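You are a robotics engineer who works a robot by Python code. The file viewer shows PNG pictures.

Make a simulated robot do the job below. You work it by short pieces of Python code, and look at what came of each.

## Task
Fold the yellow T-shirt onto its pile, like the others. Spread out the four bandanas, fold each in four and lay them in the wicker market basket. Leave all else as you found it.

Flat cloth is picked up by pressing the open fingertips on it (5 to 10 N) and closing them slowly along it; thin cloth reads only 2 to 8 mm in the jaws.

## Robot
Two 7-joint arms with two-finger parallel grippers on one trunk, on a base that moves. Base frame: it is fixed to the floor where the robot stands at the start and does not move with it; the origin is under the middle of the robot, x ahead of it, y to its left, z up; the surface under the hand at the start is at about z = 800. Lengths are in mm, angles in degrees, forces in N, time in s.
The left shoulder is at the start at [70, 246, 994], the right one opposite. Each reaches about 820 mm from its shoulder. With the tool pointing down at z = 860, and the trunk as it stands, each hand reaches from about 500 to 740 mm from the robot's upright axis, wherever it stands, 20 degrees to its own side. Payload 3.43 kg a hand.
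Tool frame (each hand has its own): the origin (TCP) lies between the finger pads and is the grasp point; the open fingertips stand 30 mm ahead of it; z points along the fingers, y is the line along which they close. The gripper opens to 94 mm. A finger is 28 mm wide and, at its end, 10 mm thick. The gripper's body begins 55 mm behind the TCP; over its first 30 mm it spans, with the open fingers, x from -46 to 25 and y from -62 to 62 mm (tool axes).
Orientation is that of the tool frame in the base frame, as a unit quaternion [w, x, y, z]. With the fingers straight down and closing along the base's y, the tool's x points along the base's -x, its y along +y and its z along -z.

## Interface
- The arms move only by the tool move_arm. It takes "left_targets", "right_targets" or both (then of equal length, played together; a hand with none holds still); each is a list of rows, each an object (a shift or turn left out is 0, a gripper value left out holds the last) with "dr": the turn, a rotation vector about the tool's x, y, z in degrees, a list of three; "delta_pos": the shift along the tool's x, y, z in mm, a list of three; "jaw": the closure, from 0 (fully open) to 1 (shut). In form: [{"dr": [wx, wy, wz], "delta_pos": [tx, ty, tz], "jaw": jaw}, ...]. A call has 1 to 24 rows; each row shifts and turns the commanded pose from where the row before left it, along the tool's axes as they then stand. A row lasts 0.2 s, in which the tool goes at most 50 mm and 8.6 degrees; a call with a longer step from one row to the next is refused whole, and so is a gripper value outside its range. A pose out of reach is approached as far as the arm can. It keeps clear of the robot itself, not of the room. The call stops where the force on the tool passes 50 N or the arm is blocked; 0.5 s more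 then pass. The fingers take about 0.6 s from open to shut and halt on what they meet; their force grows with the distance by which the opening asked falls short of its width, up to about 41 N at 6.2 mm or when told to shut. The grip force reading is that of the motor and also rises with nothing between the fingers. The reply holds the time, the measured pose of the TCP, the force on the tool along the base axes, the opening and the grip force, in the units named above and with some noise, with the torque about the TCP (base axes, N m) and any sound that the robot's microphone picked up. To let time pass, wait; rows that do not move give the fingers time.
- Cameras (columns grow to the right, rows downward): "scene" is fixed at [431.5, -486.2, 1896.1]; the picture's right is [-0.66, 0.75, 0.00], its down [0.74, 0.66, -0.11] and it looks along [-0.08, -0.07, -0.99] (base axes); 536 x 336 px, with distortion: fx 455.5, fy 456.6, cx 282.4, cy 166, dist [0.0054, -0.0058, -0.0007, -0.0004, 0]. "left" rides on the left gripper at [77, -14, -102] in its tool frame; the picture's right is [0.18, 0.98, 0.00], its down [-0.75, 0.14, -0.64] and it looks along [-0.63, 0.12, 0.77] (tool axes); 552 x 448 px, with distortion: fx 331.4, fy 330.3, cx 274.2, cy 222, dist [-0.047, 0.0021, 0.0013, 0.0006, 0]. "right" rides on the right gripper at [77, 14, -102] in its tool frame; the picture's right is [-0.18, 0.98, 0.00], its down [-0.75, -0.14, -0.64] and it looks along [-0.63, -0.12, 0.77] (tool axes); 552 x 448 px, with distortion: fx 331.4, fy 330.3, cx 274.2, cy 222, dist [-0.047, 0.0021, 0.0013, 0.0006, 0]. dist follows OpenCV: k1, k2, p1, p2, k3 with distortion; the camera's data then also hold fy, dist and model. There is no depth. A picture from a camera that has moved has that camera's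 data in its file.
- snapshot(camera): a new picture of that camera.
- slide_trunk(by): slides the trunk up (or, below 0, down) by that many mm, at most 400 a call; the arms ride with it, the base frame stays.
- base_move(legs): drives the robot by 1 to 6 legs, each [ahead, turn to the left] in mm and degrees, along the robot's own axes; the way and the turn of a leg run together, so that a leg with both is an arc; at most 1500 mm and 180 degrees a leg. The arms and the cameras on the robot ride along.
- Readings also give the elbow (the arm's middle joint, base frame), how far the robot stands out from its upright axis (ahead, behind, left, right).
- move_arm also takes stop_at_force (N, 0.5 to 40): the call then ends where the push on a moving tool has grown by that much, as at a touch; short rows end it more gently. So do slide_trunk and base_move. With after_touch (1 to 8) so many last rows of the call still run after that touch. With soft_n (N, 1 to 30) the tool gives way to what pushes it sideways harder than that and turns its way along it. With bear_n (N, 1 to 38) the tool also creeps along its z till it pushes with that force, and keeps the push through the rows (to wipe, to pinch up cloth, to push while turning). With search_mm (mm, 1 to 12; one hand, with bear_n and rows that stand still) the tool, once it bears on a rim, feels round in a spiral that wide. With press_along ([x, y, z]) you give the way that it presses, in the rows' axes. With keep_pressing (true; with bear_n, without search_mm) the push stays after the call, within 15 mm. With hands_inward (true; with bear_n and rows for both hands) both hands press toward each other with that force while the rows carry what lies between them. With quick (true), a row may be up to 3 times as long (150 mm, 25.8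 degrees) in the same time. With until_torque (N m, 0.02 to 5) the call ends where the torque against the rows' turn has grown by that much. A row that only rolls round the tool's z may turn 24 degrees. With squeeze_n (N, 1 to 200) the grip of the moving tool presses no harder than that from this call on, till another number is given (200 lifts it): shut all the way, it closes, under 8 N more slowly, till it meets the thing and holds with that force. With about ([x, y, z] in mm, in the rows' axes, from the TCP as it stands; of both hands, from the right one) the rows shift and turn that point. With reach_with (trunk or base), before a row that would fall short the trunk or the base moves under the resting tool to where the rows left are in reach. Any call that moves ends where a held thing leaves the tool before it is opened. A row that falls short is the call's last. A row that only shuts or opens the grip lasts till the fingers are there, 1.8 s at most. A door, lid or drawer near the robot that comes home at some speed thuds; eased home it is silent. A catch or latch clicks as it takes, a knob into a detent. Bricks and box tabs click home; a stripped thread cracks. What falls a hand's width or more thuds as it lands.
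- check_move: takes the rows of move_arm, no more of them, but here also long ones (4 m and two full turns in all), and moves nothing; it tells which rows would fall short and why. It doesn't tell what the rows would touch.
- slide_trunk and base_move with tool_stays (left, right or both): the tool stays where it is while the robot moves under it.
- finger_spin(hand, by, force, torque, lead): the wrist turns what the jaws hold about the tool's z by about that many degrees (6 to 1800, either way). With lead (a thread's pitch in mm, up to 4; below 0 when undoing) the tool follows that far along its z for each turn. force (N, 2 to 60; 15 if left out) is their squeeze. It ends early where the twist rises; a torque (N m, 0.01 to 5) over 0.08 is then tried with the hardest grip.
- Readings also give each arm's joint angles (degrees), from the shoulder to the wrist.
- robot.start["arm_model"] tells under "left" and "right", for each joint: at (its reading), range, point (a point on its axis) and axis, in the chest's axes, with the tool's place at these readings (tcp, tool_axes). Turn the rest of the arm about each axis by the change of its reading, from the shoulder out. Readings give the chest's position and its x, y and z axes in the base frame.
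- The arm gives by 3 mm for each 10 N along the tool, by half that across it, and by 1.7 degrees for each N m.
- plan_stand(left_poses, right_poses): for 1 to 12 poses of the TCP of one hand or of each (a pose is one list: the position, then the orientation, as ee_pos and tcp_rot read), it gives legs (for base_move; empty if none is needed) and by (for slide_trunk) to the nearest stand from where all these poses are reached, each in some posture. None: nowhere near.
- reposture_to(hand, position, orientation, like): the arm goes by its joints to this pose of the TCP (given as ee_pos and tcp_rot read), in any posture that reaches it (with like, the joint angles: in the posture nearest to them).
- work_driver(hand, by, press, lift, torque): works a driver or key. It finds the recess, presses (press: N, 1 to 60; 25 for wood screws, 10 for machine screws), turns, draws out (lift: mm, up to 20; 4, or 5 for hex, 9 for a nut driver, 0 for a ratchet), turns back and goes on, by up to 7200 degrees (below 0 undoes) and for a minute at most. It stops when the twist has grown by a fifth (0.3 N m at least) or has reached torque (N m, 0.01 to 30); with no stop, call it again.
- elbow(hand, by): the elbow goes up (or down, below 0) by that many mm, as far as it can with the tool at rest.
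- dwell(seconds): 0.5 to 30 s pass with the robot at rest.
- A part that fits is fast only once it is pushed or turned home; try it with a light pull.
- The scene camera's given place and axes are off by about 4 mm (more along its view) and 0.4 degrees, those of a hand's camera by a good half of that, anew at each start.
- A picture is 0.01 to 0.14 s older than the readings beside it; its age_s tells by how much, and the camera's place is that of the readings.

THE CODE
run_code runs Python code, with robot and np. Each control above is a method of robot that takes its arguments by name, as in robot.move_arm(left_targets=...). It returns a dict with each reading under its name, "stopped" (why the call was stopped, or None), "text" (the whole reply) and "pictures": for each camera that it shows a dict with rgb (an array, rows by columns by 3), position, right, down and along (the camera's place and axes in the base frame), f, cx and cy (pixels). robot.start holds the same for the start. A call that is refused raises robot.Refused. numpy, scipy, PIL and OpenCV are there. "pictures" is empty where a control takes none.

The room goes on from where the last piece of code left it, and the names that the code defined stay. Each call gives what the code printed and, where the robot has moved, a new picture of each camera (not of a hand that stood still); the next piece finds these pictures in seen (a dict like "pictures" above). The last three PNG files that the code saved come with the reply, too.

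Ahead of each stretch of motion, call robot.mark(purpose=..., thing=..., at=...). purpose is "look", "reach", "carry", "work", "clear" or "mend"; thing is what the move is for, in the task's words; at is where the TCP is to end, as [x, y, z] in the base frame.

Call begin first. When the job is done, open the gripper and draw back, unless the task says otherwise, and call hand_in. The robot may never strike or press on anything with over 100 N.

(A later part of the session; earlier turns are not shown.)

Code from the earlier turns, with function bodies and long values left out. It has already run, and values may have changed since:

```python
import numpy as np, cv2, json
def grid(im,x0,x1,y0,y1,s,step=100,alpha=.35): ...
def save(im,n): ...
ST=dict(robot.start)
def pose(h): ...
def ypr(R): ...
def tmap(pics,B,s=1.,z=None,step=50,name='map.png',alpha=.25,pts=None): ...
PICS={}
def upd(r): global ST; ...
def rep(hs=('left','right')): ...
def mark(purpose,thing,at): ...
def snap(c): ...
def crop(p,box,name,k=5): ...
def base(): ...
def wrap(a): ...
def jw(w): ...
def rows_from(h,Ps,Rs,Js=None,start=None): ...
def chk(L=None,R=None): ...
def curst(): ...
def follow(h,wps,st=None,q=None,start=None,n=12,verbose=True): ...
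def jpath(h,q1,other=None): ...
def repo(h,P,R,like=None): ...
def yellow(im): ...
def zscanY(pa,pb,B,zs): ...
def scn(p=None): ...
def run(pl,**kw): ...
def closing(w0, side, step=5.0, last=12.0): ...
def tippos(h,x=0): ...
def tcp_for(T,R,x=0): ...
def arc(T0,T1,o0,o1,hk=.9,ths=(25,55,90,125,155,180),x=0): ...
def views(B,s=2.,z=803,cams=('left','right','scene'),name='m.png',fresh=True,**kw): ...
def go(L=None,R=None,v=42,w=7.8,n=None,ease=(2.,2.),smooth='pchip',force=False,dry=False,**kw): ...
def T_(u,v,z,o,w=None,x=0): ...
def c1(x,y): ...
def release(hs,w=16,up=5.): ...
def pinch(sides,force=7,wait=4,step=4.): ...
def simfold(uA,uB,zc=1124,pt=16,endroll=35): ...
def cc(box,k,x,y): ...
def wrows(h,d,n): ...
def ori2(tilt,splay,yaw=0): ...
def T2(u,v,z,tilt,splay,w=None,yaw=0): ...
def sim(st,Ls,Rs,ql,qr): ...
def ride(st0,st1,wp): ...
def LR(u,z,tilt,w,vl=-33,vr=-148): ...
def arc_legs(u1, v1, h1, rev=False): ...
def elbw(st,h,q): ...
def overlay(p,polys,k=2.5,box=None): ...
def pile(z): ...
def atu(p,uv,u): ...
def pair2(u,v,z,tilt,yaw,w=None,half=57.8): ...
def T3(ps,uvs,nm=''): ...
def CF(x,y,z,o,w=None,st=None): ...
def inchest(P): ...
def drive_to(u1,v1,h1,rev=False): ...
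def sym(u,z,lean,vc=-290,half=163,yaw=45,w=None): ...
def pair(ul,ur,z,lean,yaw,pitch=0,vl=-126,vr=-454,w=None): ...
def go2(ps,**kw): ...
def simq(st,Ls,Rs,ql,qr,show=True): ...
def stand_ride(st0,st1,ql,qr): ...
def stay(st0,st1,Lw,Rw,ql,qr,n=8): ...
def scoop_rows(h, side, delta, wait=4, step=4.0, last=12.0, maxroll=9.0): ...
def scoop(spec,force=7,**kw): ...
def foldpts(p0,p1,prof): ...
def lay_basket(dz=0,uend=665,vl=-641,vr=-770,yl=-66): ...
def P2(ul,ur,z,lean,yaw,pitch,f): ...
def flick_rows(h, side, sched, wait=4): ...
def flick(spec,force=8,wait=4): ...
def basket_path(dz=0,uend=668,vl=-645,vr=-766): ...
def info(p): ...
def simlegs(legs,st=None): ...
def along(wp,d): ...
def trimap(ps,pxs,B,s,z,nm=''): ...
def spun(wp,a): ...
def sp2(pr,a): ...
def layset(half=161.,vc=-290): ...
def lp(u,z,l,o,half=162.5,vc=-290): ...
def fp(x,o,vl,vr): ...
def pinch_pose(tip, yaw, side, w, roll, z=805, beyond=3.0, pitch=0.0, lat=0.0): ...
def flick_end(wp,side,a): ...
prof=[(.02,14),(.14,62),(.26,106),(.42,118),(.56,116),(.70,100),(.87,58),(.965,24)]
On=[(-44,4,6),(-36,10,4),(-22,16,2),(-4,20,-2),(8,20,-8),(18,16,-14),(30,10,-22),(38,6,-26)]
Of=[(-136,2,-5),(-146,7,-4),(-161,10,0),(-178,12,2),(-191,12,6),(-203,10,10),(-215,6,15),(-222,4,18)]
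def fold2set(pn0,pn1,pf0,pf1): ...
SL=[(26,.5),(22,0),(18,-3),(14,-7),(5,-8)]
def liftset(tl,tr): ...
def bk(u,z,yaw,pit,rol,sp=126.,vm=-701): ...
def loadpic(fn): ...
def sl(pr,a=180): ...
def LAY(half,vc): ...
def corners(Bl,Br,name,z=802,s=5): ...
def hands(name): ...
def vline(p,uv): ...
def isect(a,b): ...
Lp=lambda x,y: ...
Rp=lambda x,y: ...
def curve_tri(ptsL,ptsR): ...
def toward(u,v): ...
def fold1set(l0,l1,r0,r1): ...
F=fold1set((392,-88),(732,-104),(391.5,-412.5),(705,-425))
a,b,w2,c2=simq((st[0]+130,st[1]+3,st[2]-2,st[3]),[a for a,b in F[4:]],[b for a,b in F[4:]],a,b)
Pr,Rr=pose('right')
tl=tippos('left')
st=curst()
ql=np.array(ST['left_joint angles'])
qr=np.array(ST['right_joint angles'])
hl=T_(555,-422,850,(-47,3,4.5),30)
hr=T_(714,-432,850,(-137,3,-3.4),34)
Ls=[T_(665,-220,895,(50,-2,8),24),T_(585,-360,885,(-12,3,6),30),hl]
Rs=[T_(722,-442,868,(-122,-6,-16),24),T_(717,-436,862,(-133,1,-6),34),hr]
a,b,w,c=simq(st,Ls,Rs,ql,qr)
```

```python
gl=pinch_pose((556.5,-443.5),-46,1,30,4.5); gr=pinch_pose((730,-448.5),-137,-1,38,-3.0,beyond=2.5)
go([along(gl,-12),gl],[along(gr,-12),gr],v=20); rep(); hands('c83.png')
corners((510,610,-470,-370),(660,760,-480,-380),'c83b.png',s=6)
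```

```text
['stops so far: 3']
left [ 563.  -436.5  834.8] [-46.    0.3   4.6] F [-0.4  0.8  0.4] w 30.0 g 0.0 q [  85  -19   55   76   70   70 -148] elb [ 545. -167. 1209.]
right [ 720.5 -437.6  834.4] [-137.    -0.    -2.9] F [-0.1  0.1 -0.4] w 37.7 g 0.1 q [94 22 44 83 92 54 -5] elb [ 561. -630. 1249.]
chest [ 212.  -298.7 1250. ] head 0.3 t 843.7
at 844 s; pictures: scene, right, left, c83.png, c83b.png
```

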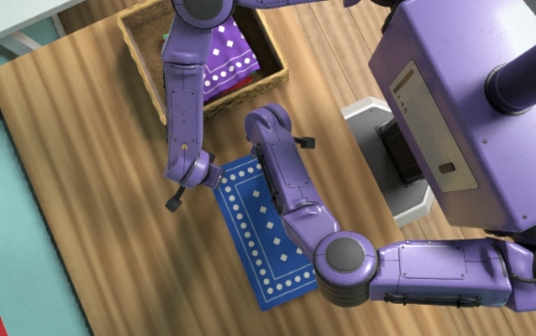

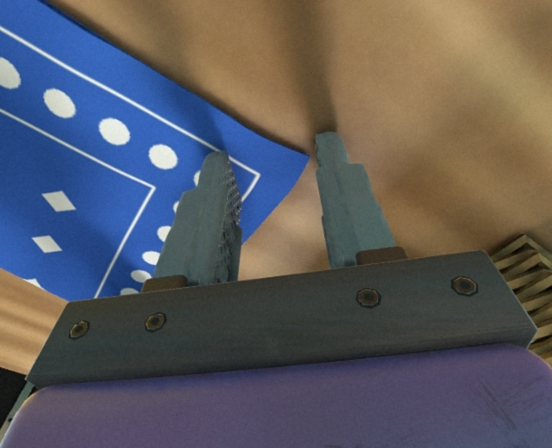

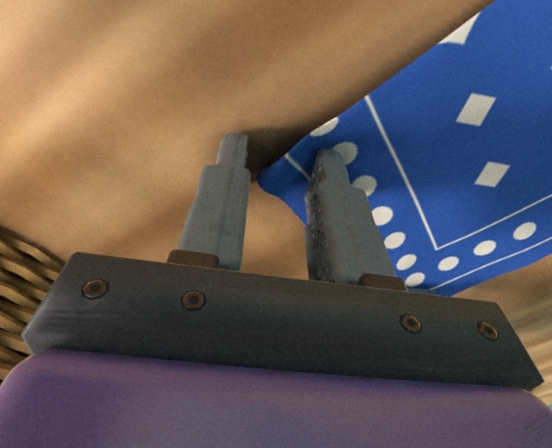

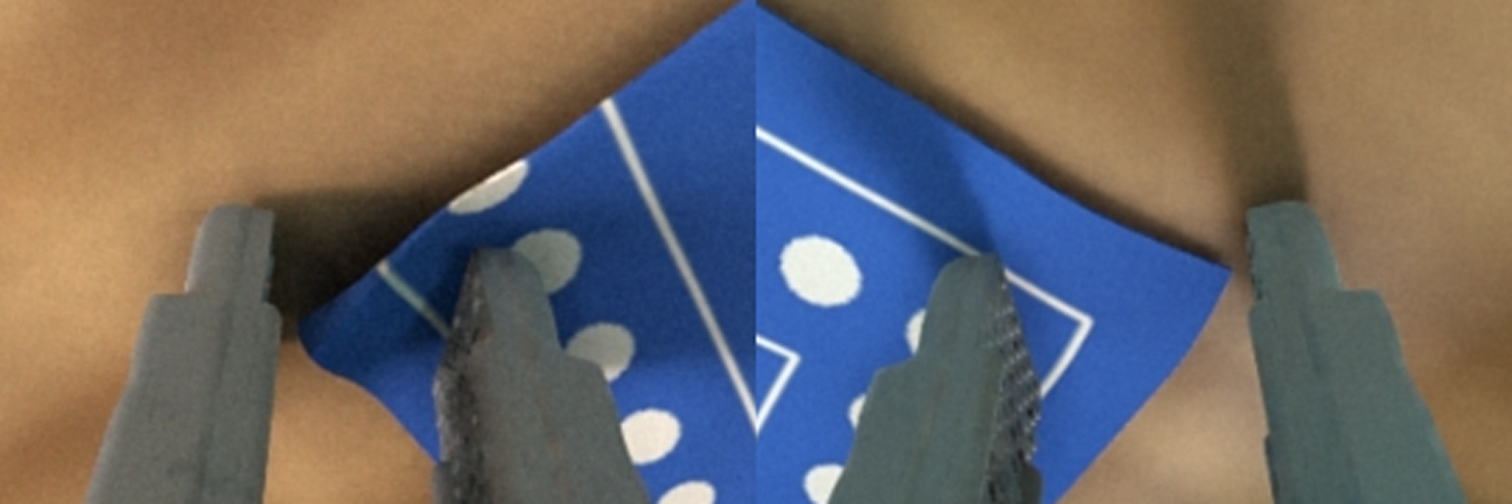

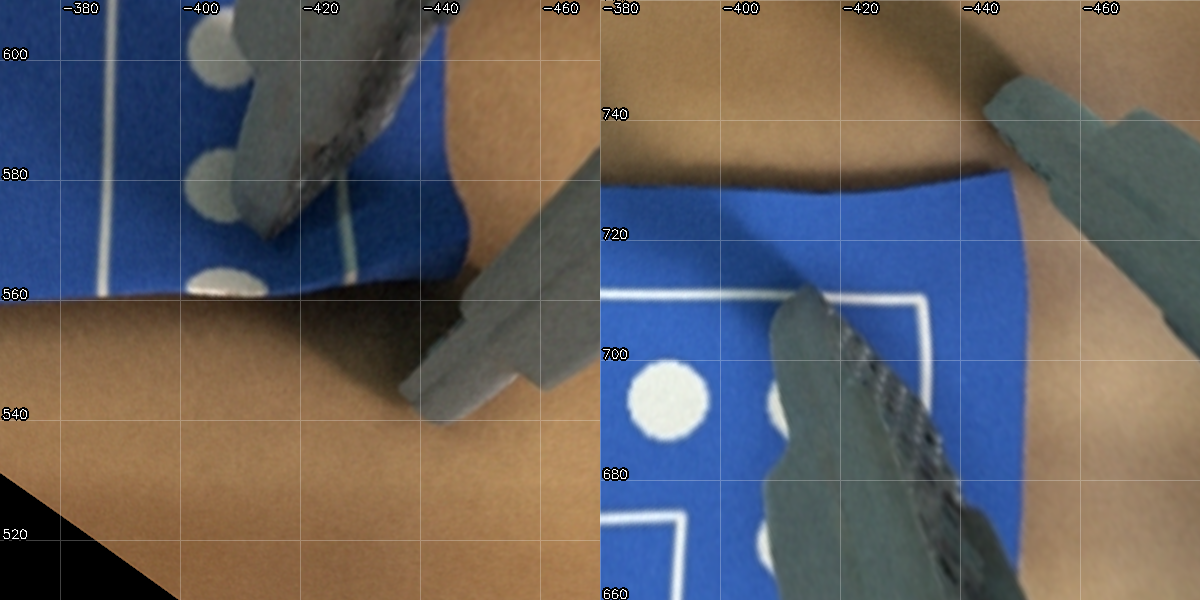

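```python
SR38=[(34,.3),(30,.6),(26,.9),(23,.5),(19,-4.5),(15,-9.5),(12,-12),(5,-12)]
mark('work','pinch the right-hand corners of the blue bandana',pose('right')[0])
flick({'left':(1,SL)}); rep(['left'])
tl=tippos('left'); away=T_(tl[0],tl[1],tl[2]+3.5,(-46,7,8))
st=curst(); a,b,w,c=simq(st,[away],[flick_end(gr,-1,-12)],np.array(ST['left_joint angles']),np.array(ST['right_joint angles']))
if ST['left_grip_width']>.8 and c>0 and w<2:
    go([away],v=20,ease=(0,0))
    flick({'right':(-1,SR38)}); rep()
hands('c84.png'); print(tippos('left').round(1),tippos('right').round(1))
```

```text
['left_mean force: [-1.74, -0.53, 9.6]', 'right_mean force: [-0.3, 0.57, -1.07]', 'stops so far: 3']
left [ 573.8 -426.1  832.8] [-46.1   0.4  -3.6] F [-1.4 -0.7  8.5] w 2.6 g 41.1 q [  82  -11   58   77   74   65 -155] elb [ 555. -132. 1198.]
chest [ 210.5 -298.8 1250. ] head 0.3 t 846.1
[ 567. -428.  836.] [  88  -17   53   83   62   66 -137] 0 | [ 704. -421.  836.] [99 13 38 90 78 52 18] 0 clr 13
['stops so far: 3']
['left_mean force: [0.71, 0.5, 1.78]', 'right_mean force: [-0.08, -3.18, 11.99]', 'stops so far: 3']
left [ 568.  -426.1  833.6] [-45.8   6.9   7.8] F [0.6 0.4 1.4] w 2.6 g 40.7 q [  86  -16   54   83   60   67 -137] elb [ 551. -154. 1215.]
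right [ 705.4 -420.8  834. ] [-137.1   -0.6    9.3] F [ 1.  -3.1 10.9] w 1.9 g 40.9 q [99 13 38 90 77 52 19] elb [ 570. -592. 1271.]
chest [ 210.6 -298.7 1249.5] head 0.3 t 850.0
[ 573.4 -425.8  804.1] [ 709.  -424.1  804.4]
at 850 s; pictures: scene, right, left, c84.png
```

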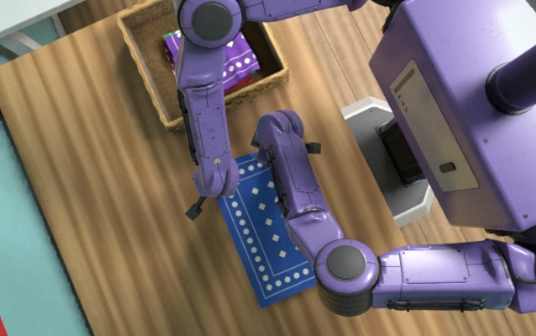

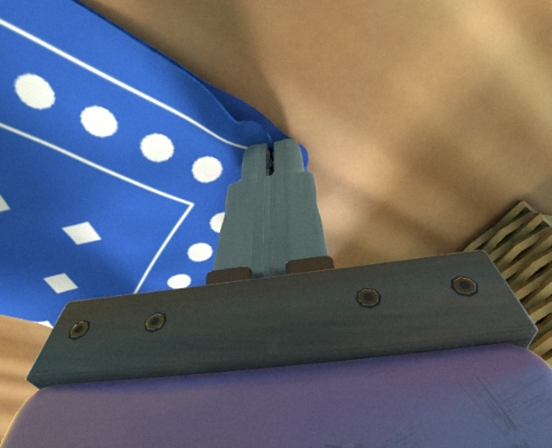

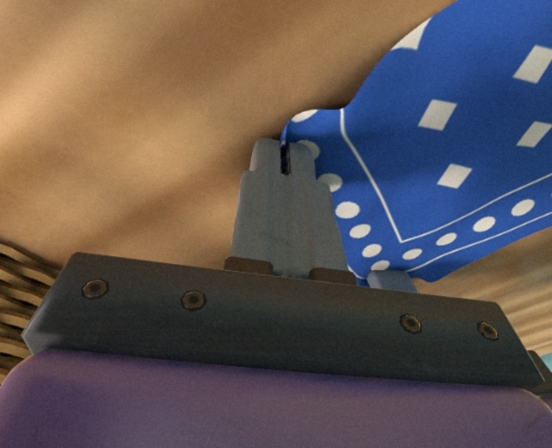

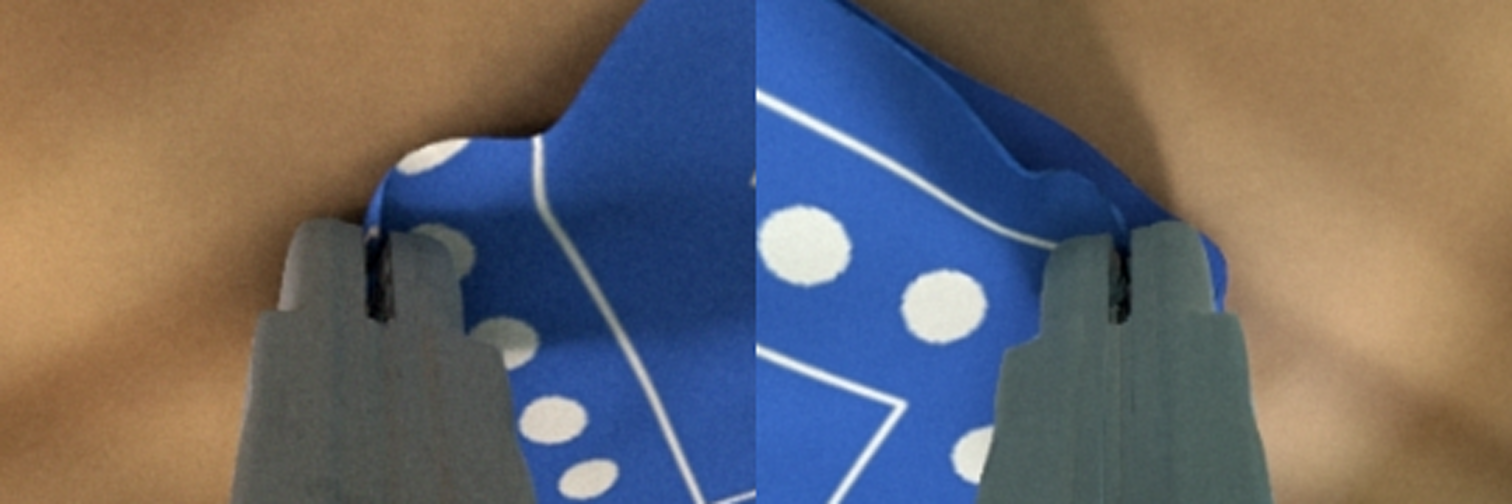

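```python
rep()
print(tippos('left'),tippos('right'))
hands('c85.png')
p=snap('right'); crop(p,(120,60,440,300),'c86.png',k=4)
views((515,775,-480,-60),2.,z=804,name='c87.png')
```

```text
left [ 568.  -426.1  833.6] [-45.8   6.9   7.8] F [0.6 0.4 1.4] w 2.6 g 40.7 q [  86  -16   54   83   60   67 -137] elb [ 551. -154. 1215.]
right [ 705.4 -420.8  834. ] [-137.1   -0.6    9.3] F [ 1.  -3.1 10.9] w 1.9 g 40.9 q [99 13 38 90 77 52 19] elb [ 570. -592. 1271.]
chest [ 210.6 -298.7 1249.5] head 0.3 t 850.0
[ 573.43223    -425.83139434  804.0932834 ] [ 708.96742525 -424.10920064  804.39605386]
at 850 s; pictures: c85.png, c86.png
```

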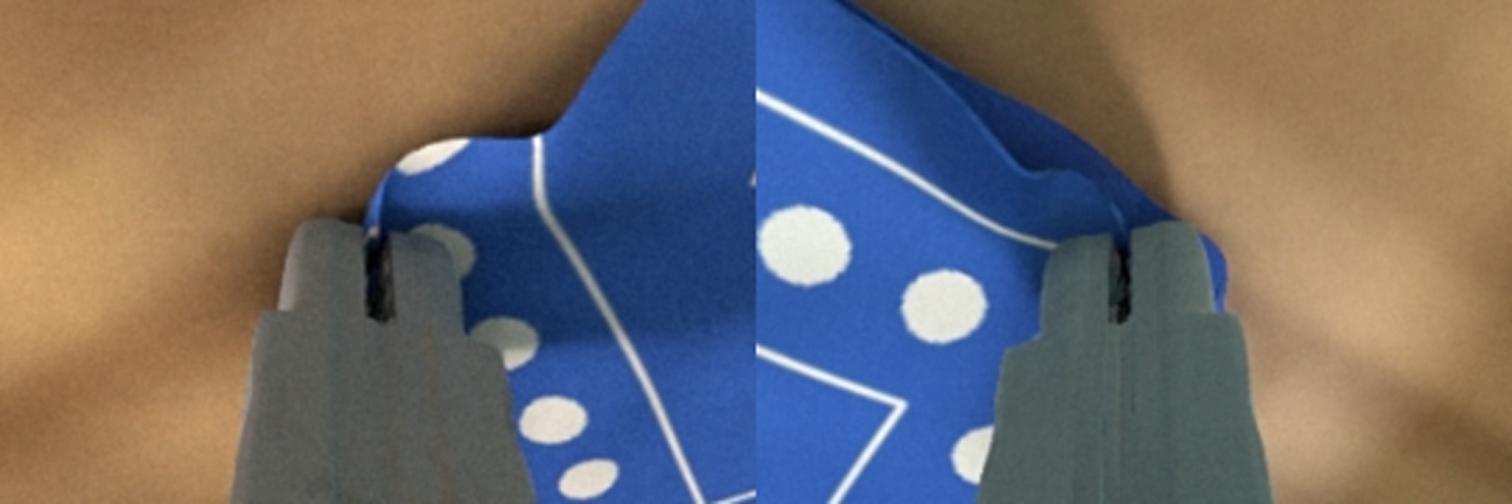

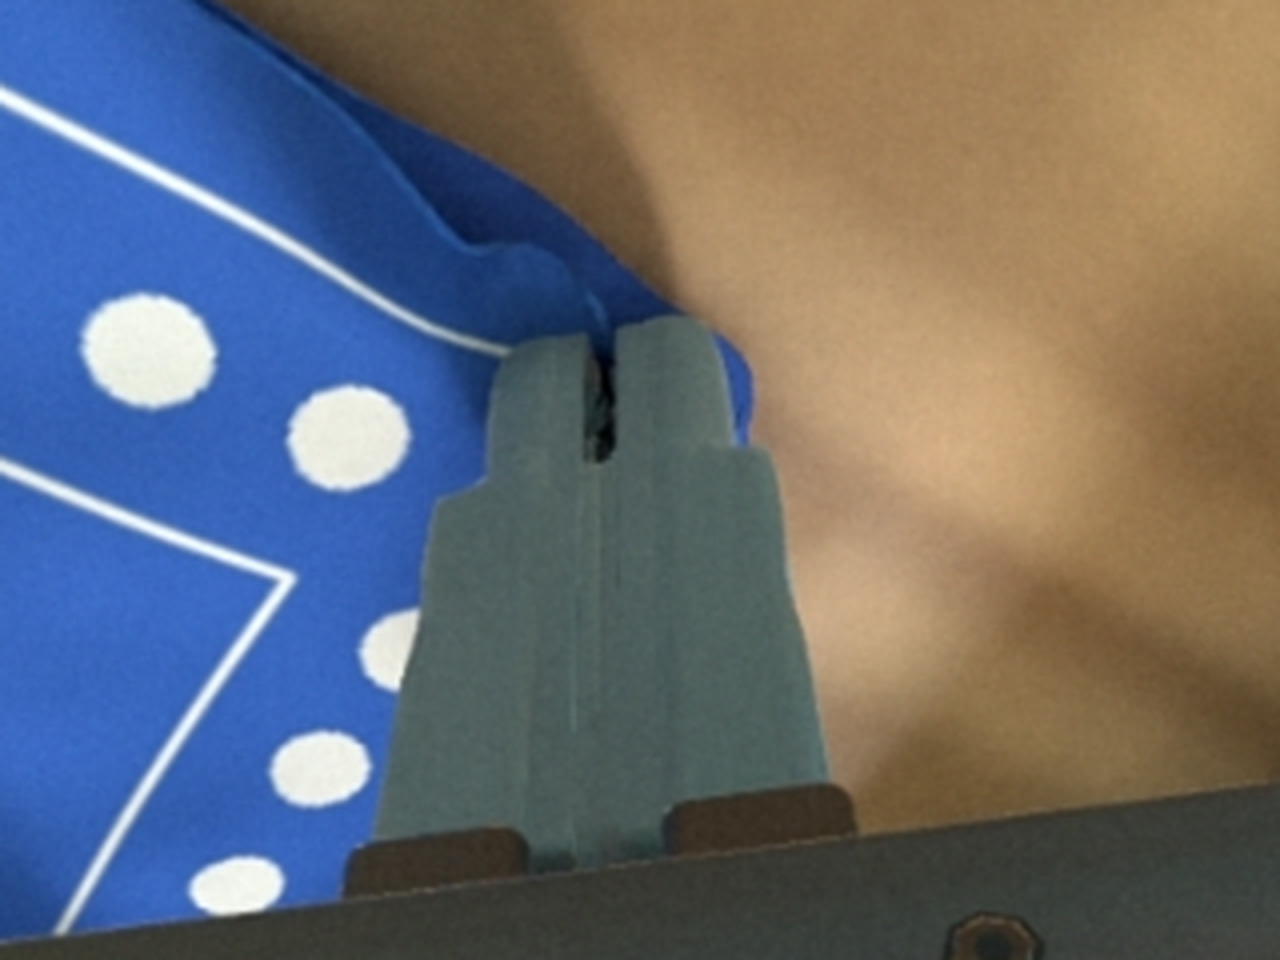

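```python
B=(660,770,-480,-350)
a=tmap([('right',snap('right'))],B,6,z=801,name=None)
b=tmap([('scene',scn())],B,6,z=801,name=None)
save(np.hstack([grid(a,*B,6,20,.25),grid(b,*B,6,20,.25)]),'c88.png')
```

```text
at 850 s; pictures: c88.png
```

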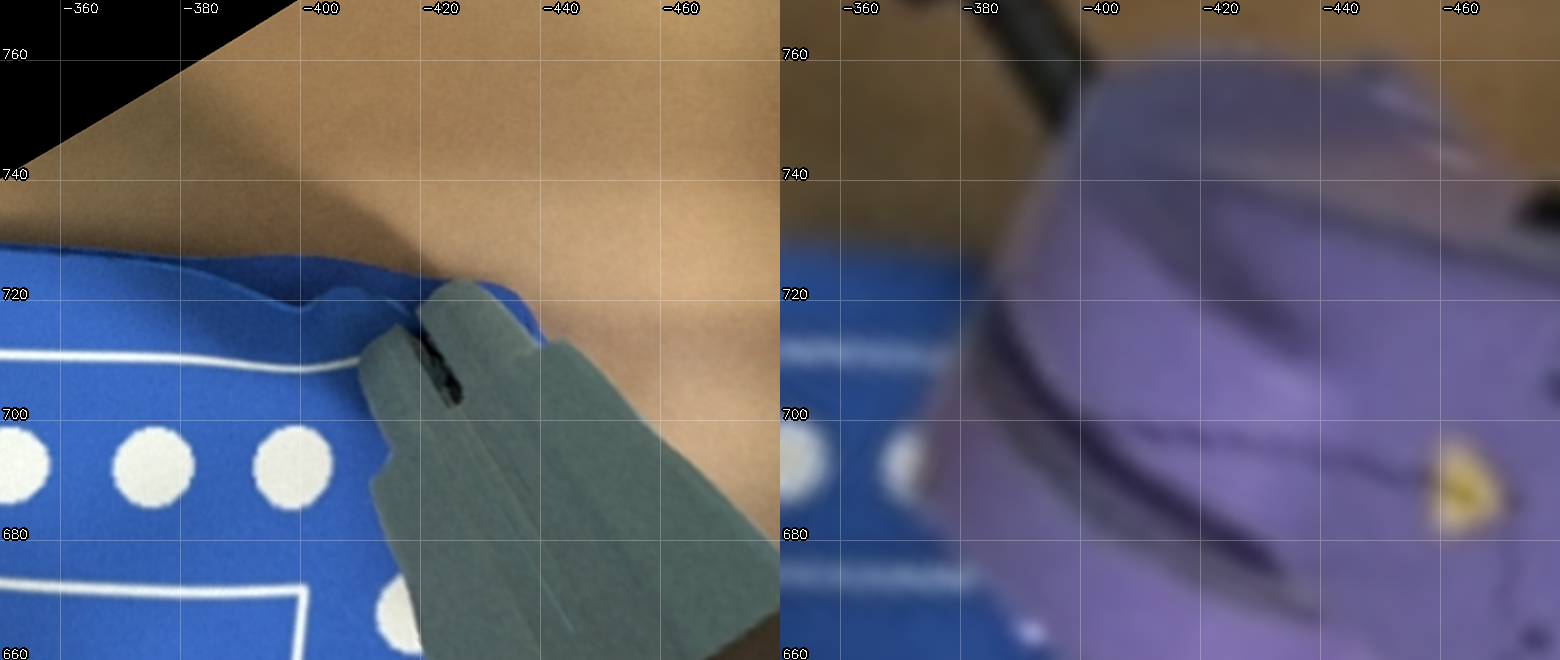

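View /tmp/c87.png

```text
The path /tmp/c87.png does not exist. Please provide a valid path.
```

```python
mark('mend','blue bandana',[712,-433,845])
go(None,[T_(706,-423,809,(-137,-0.6,9)),T_(701,-421,806.5,(-137,-0.6,8))],v=12,ease=(1,1))
P,R=pose('right'); piv=P+R@np.array([0,-1.,30.])
Ps=[];Rs=[];Js=[]
for w,dz in [(12,0.5),(22,1),(32,2),(42,4),(42,8)]:
    Ps.append(piv+np.array([0,0,dz])-R@np.array([0,-w/2,30.])); Rs.append(R); Js.append(jw(w))
run({'right':rows_from('right',Ps,Rs,Js)})
rep(('right',)); print(tippos('right'))
B=(660,770,-480,-350)
a=tmap([('right',snap('right'))],B,7,z=801.5,name=None)
save(grid(a,*B,7,10,.2),'c89.png')
p=snap('right'); crop(p,(140,60,460,300),'c90.png',k=4)
```

```text
['stops so far: 3']
['stops so far: 3']
right [ 709.8 -432.6  842.5] [-136.9   -0.     7.7] F [-1.4 -0.1 -1.6] w 41.4 g 0.0 q [100  16  38  91  80  52  14] elb [ 566. -606. 1276.]
chest [ 211.5 -298.8 1249.5] head 0.3 t 852.2
[ 712.59213076 -435.50740627  812.76980628]
at 852 s; pictures: scene, right, c89.png, c90.png
```

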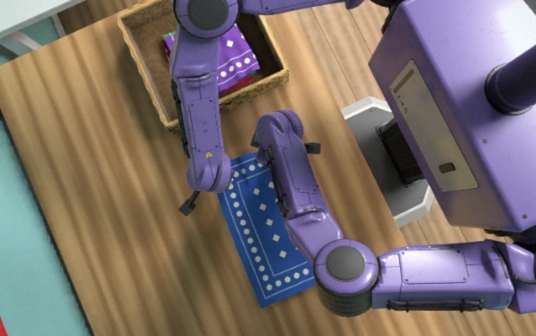

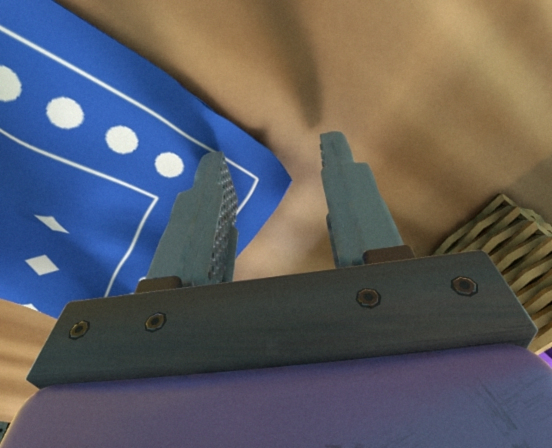

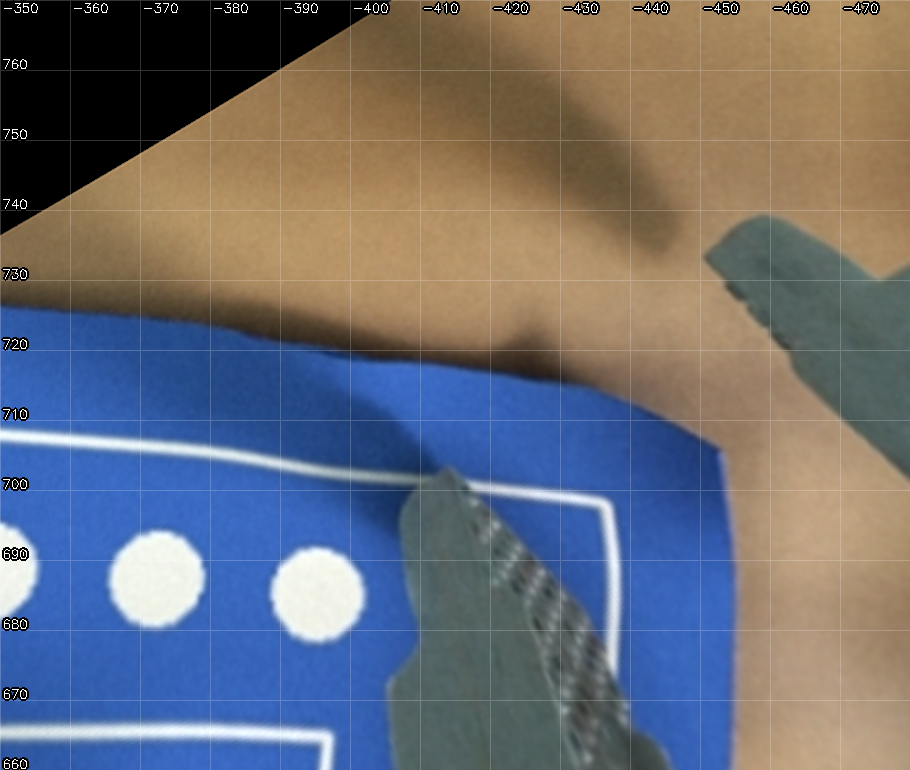

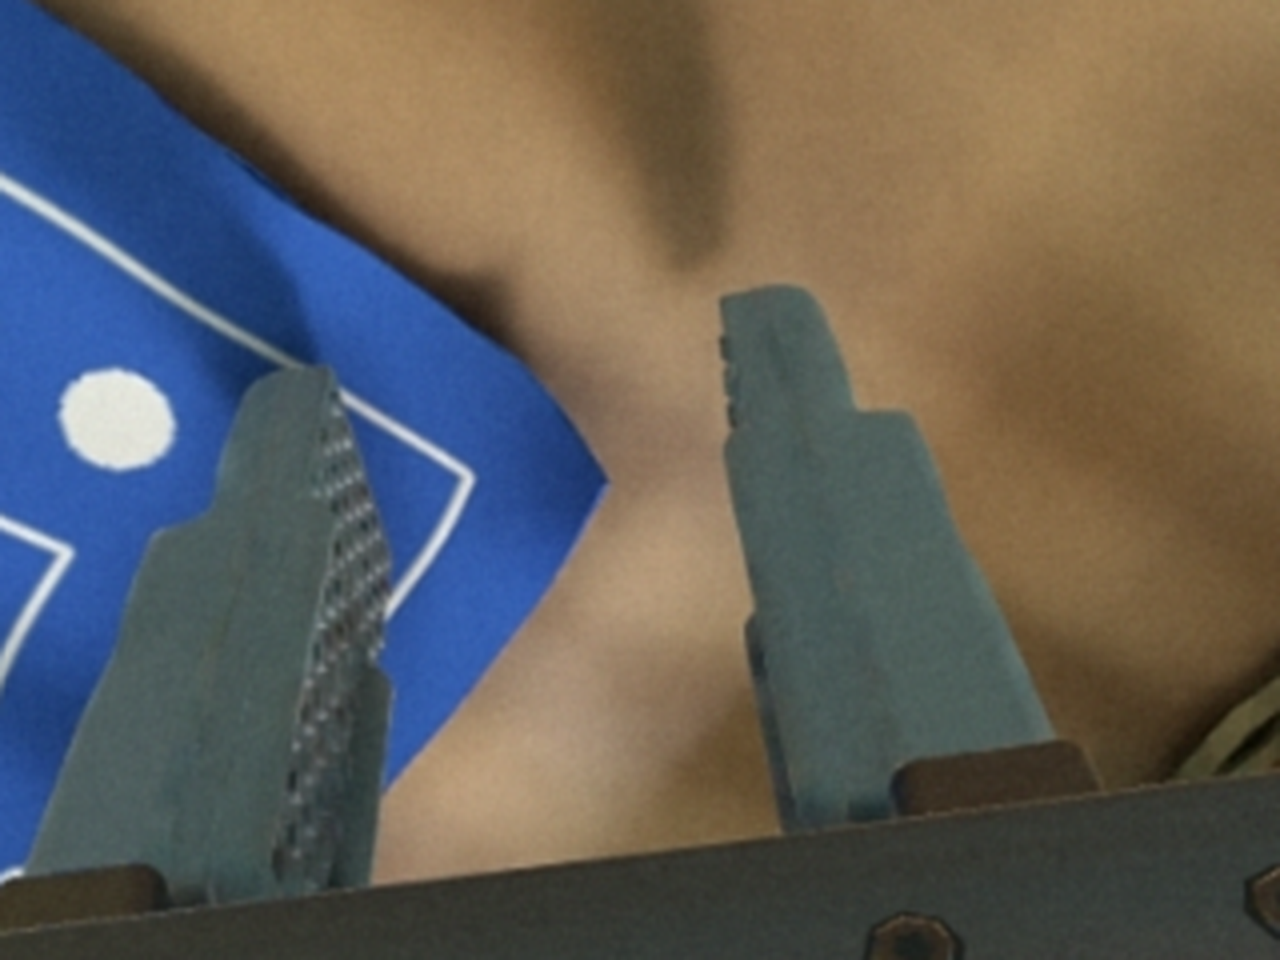

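```python
import time; time.sleep(1.5)
p=snap('right'); crop(p,(160,70,380,270),'c91.png',k=6)
B=(520,770,-480,-330)
a=tmap([('left',snap('left'))],B,4,z=802,name=None)
b=tmap([('right',p)],B,4,z=802,name=None)
c=tmap([('scene',scn())],B,4,z=802,name=None)
save(np.hstack([grid(x,*B,4,20,.2) for x in (a,b,c)]),'c92.png')
```

```text
at 852 s; pictures: c91.png, c92.png
```

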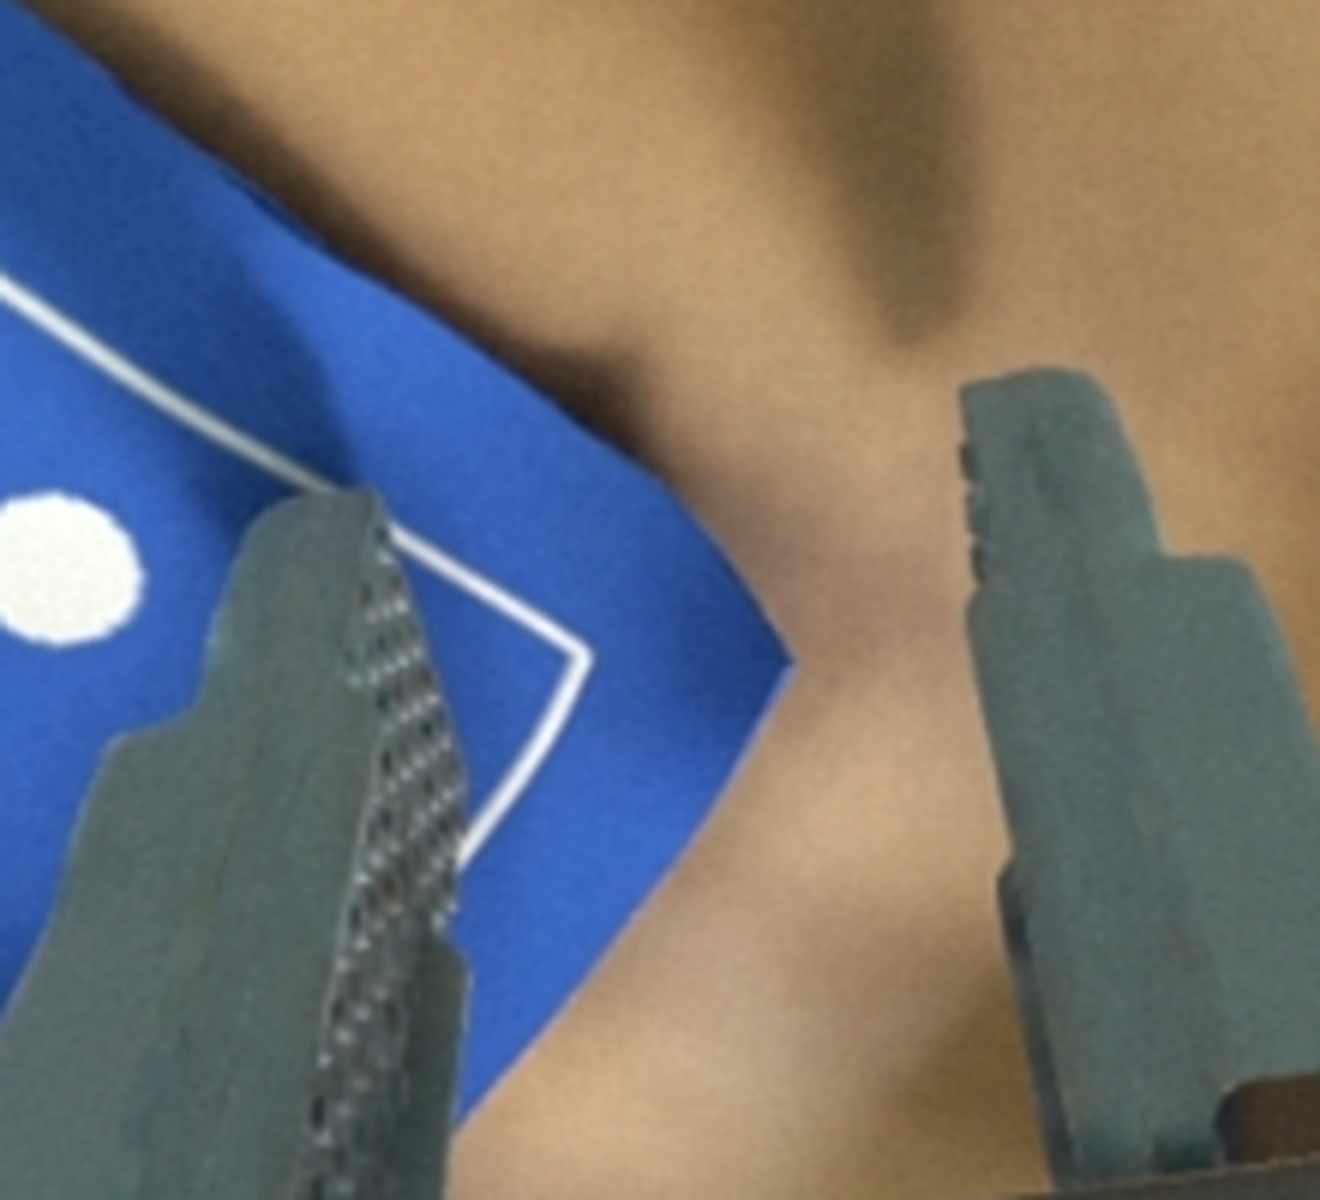

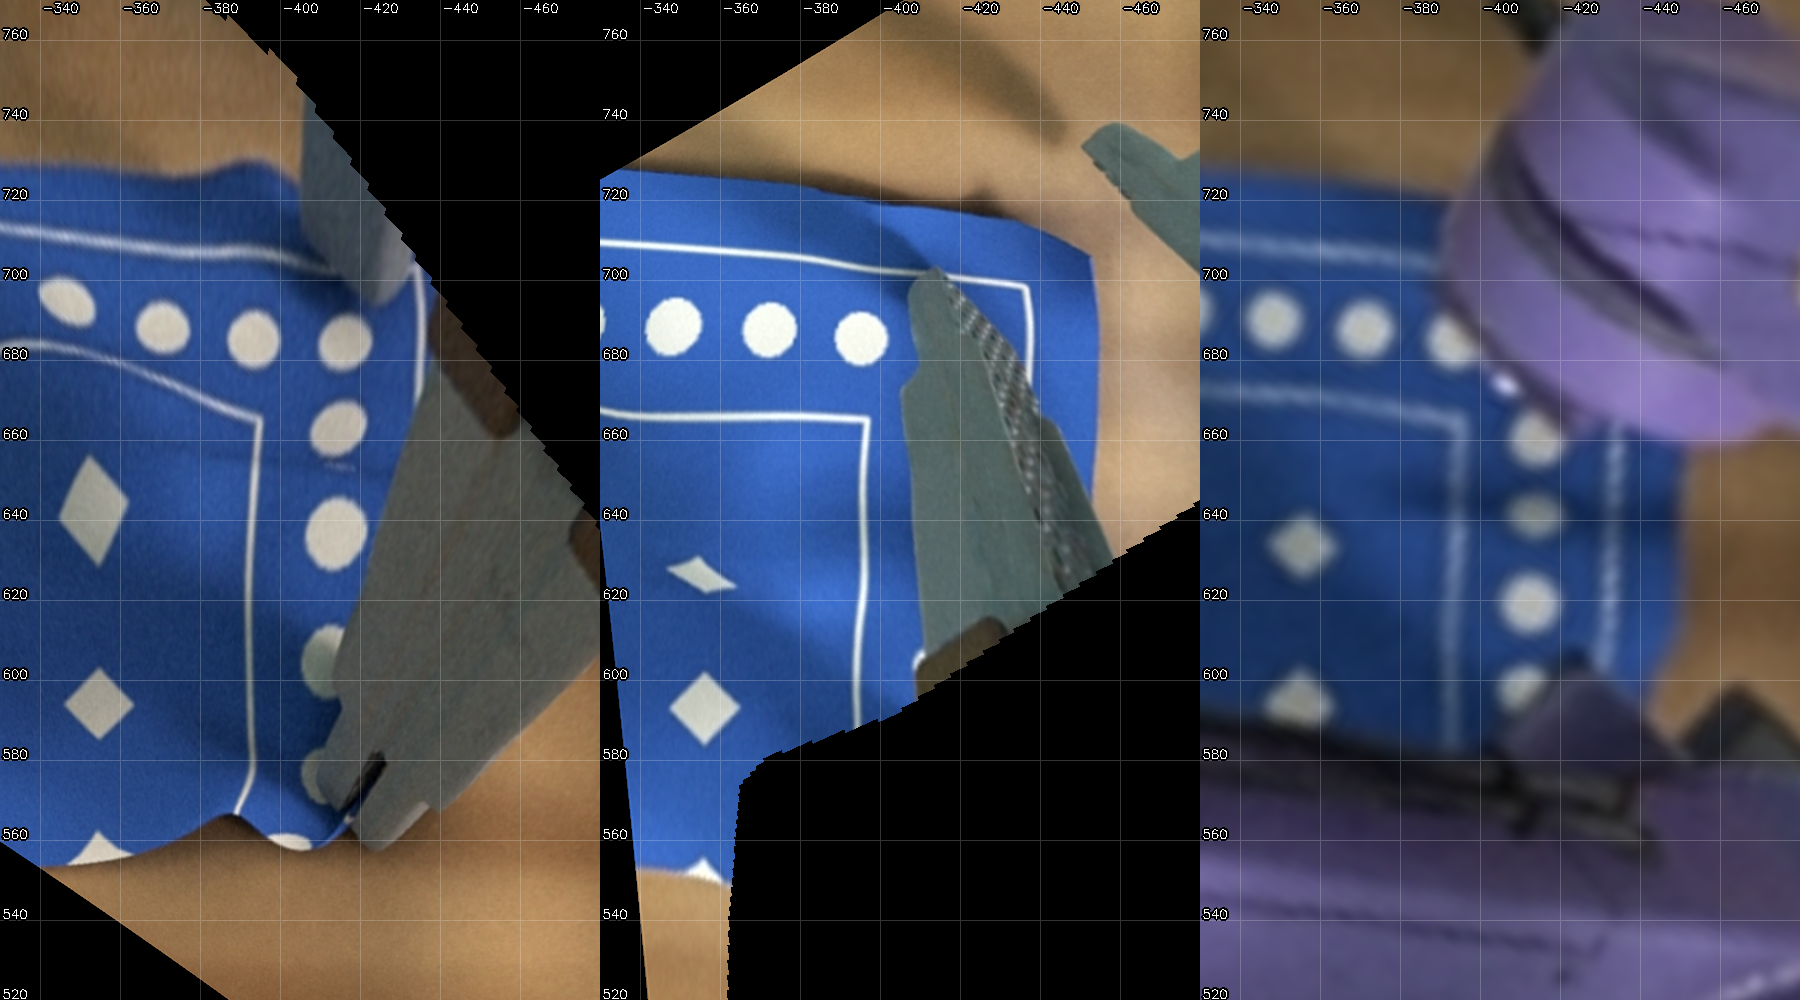

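```python
gr=pinch_pose((716,-444),-137,-1,36,-3.4,z=804.5,beyond=3)
print(gr[0], ypr(gr[1]))
mark('mend','blue bandana',gr[0])
go(None,[along(gr,-4),gr],v=10,ease=(1,1))
p=snap('right'); crop(p,(160,70,380,270),'c93.png',k=5)
rep(('right',)); print(tippos('right'))
```

```text
[ 706.98343008 -434.33091255  834.44719484] [-137.    -0.    -3.4]
['stops so far: 3']
right [ 707.  -433.8  834.4] [-1.368e+02 -1.000e-01 -3.400e+00] F [-1.   0.  -1.3] w 36.6 g 0.0 q [95 22 43 86 91 53 -2] elb [ 560. -634. 1253.]
chest [ 211.6 -298.5 1249.5] head 0.3 t 853.3
[ 705.83135268 -432.48036951  804.45145144]
at 853 s; pictures: scene, right, c93.png
```

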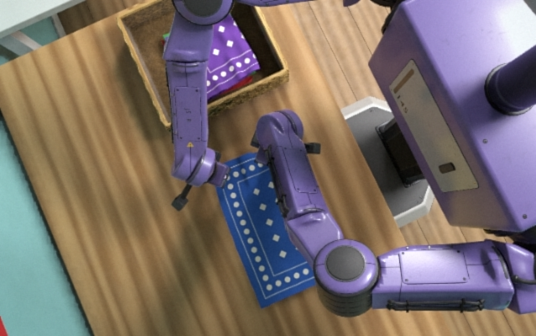

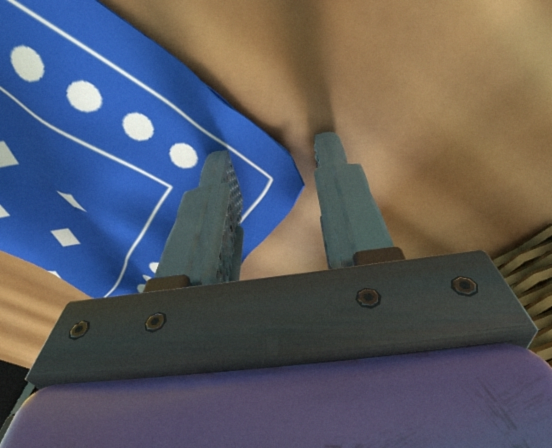

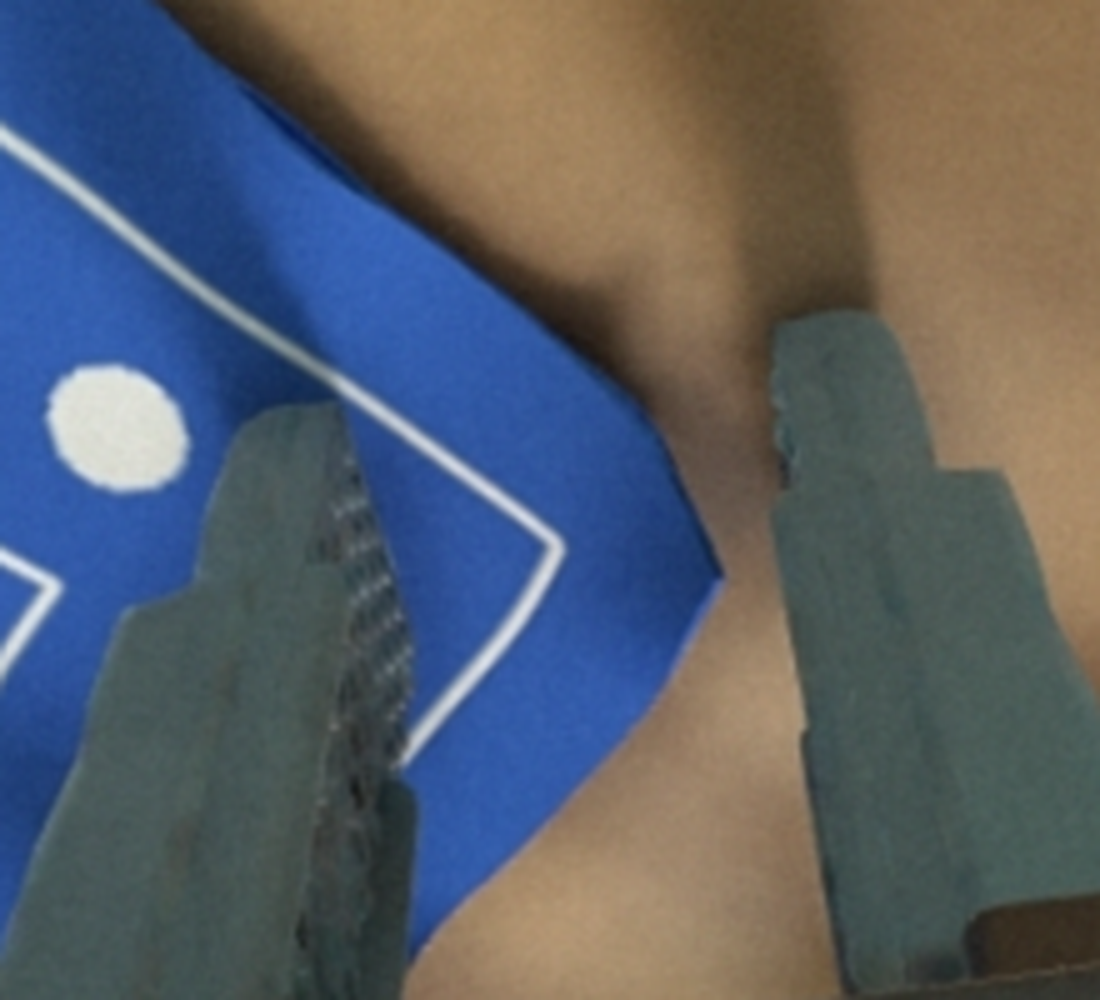

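```python
SRR=[(32,0.5),(28,1.2),(24,2),(20,2.4),(17,1.5),(14,-2),(11,-6),(5,-8)]
flick({'right':(-1,SRR)})
rep(); print(tippos('right'))
p=snap('right'); crop(p,(160,70,380,270),'c94.png',k=5)
```

```text
['left_mean force: [0.33, -0.23, 1.67]', 'right_mean force: [0.09, -2.93, 9.74]', 'stops so far: 3']
left [ 568.2 -426.3  833.5] [-45.8   6.9   7.8] F [ 0.4 -0.   1.5] w 2.6 g 40.6 q [  86  -16   54   83   60   67 -137] elb [ 551. -154. 1215.]
right [ 694.9 -419.5  833.2] [-137.1   -0.4    4.8] F [ 1.8 -2.4 10.4] w 2.6 g 21.5 q [98 16 39 91 81 51 15] elb [ 567. -606. 1268.]
chest [ 210.6 -298.8 1249.6] head 0.3 t 856.3
[ 696.79368395 -421.20120322  803.30815872]
at 856 s; pictures: scene, right, c94.png
```

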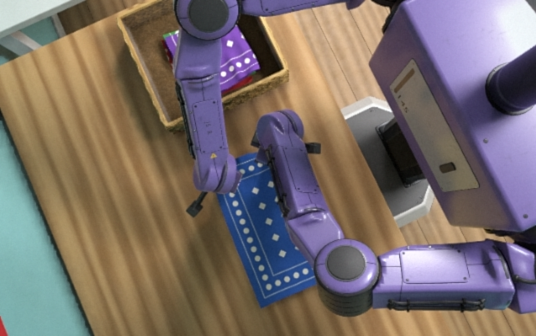

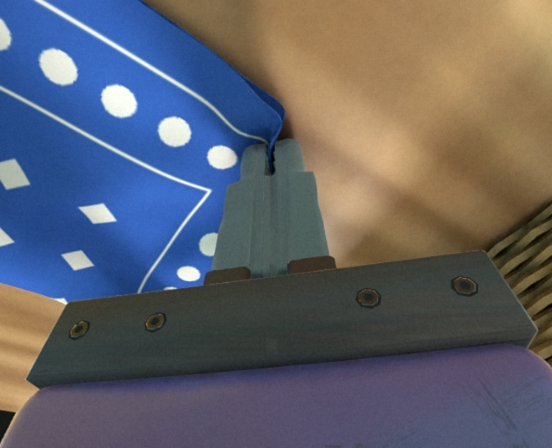

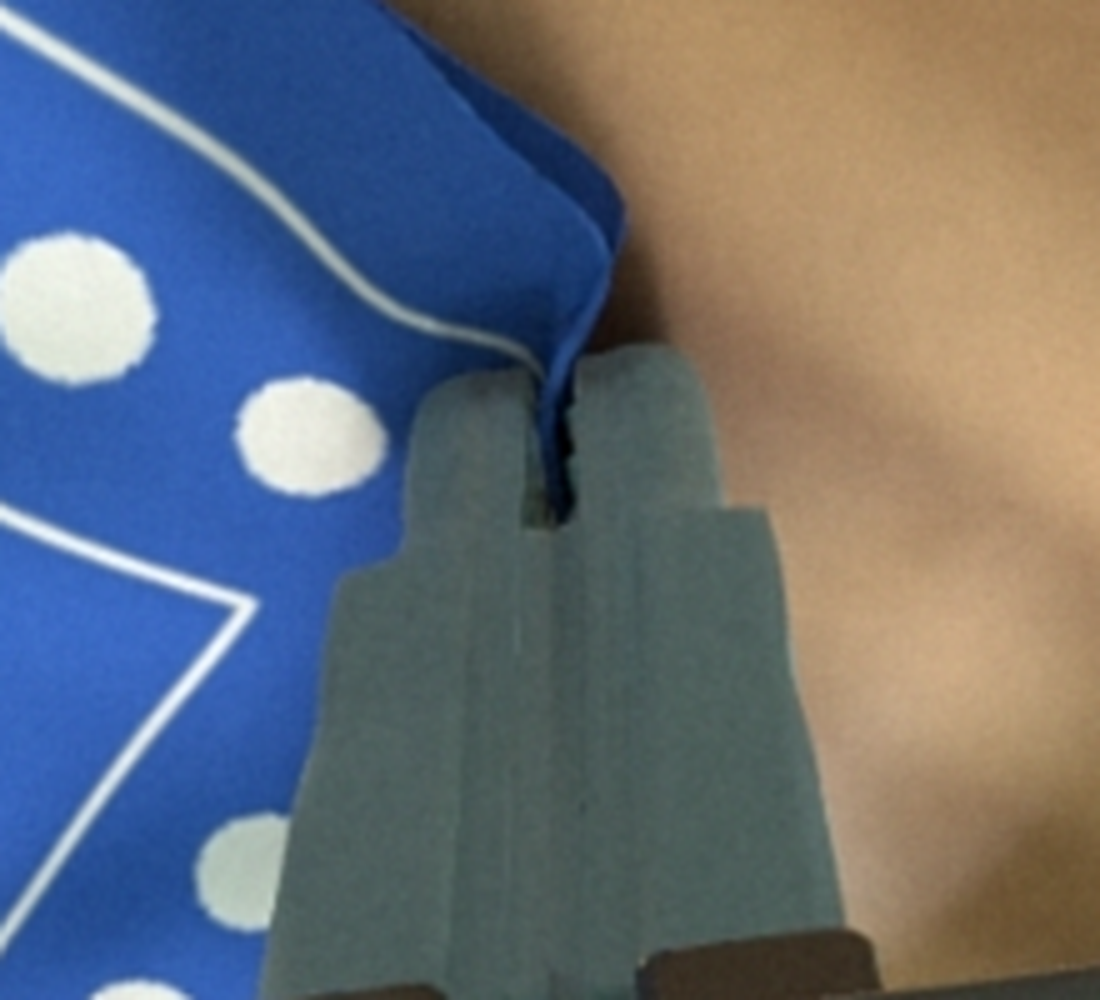

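```python
print(On,Of,prof)
tl=tippos('left'); tr=tippos('right')
pn1=np.array([578.,-104]); pf1=np.array([718.,-115])
Ln,Rf=fold2set(tl[:2],pn1,tr[:2]+[6,-2],pf1)
wid=(0,1,2,3,3.5,4,3.5,2.5)
tp=lambda wp: wp[0]+wp[1]@np.array([0,0,30.])
for a,b in zip(Ln,Rf): print(tp(a).round(),tp(b).round(), np.linalg.norm(tp(a)-tp(b)).round())
B=(515,775,-480,-60)
save(grid(tmap([('scene',scn())],B,3,z=803,name=None),*B,3,20,.2),'c95.png')
```

```text
[(-44, 4, 6), (-36, 10, 4), (-22, 16, 2), (-4, 20, -2), (8, 20, -8), (18, 16, -14), (30, 10, -22), (38, 6, -26)] [(-136, 2, -5), (-146, 7, -4), (-161, 10, 0), (-178, 12, 2), (-191, 12, 6), (-203, 10, 10), (-215, 6, 15), (-222, 4, 18)] [(0.02, 14), (0.14, 62), (0.26, 106), (0.42, 118), (0.56, 116), (0.7, 100), (0.87, 58), (0.965, 24)]
[ 574. -420.  817.] [ 703. -417.  817.] 129.0
[ 574. -381.  865.] [ 705. -380.  865.] 131.0
[ 575. -342.  909.] [ 707. -343.  909.] 132.0
[ 575. -291.  921.] [ 709. -294.  921.] 134.0
[ 576. -246.  919.] [ 711. -251.  919.] 135.0
[ 577. -201.  903.] [ 713. -207.  903.] 137.0
[ 577. -146.  861.] [ 716. -155.  861.] 139.0
[ 578. -115.  827.] [ 717. -126.  827.] 140.0
at 856 s; pictures: c95.png
```

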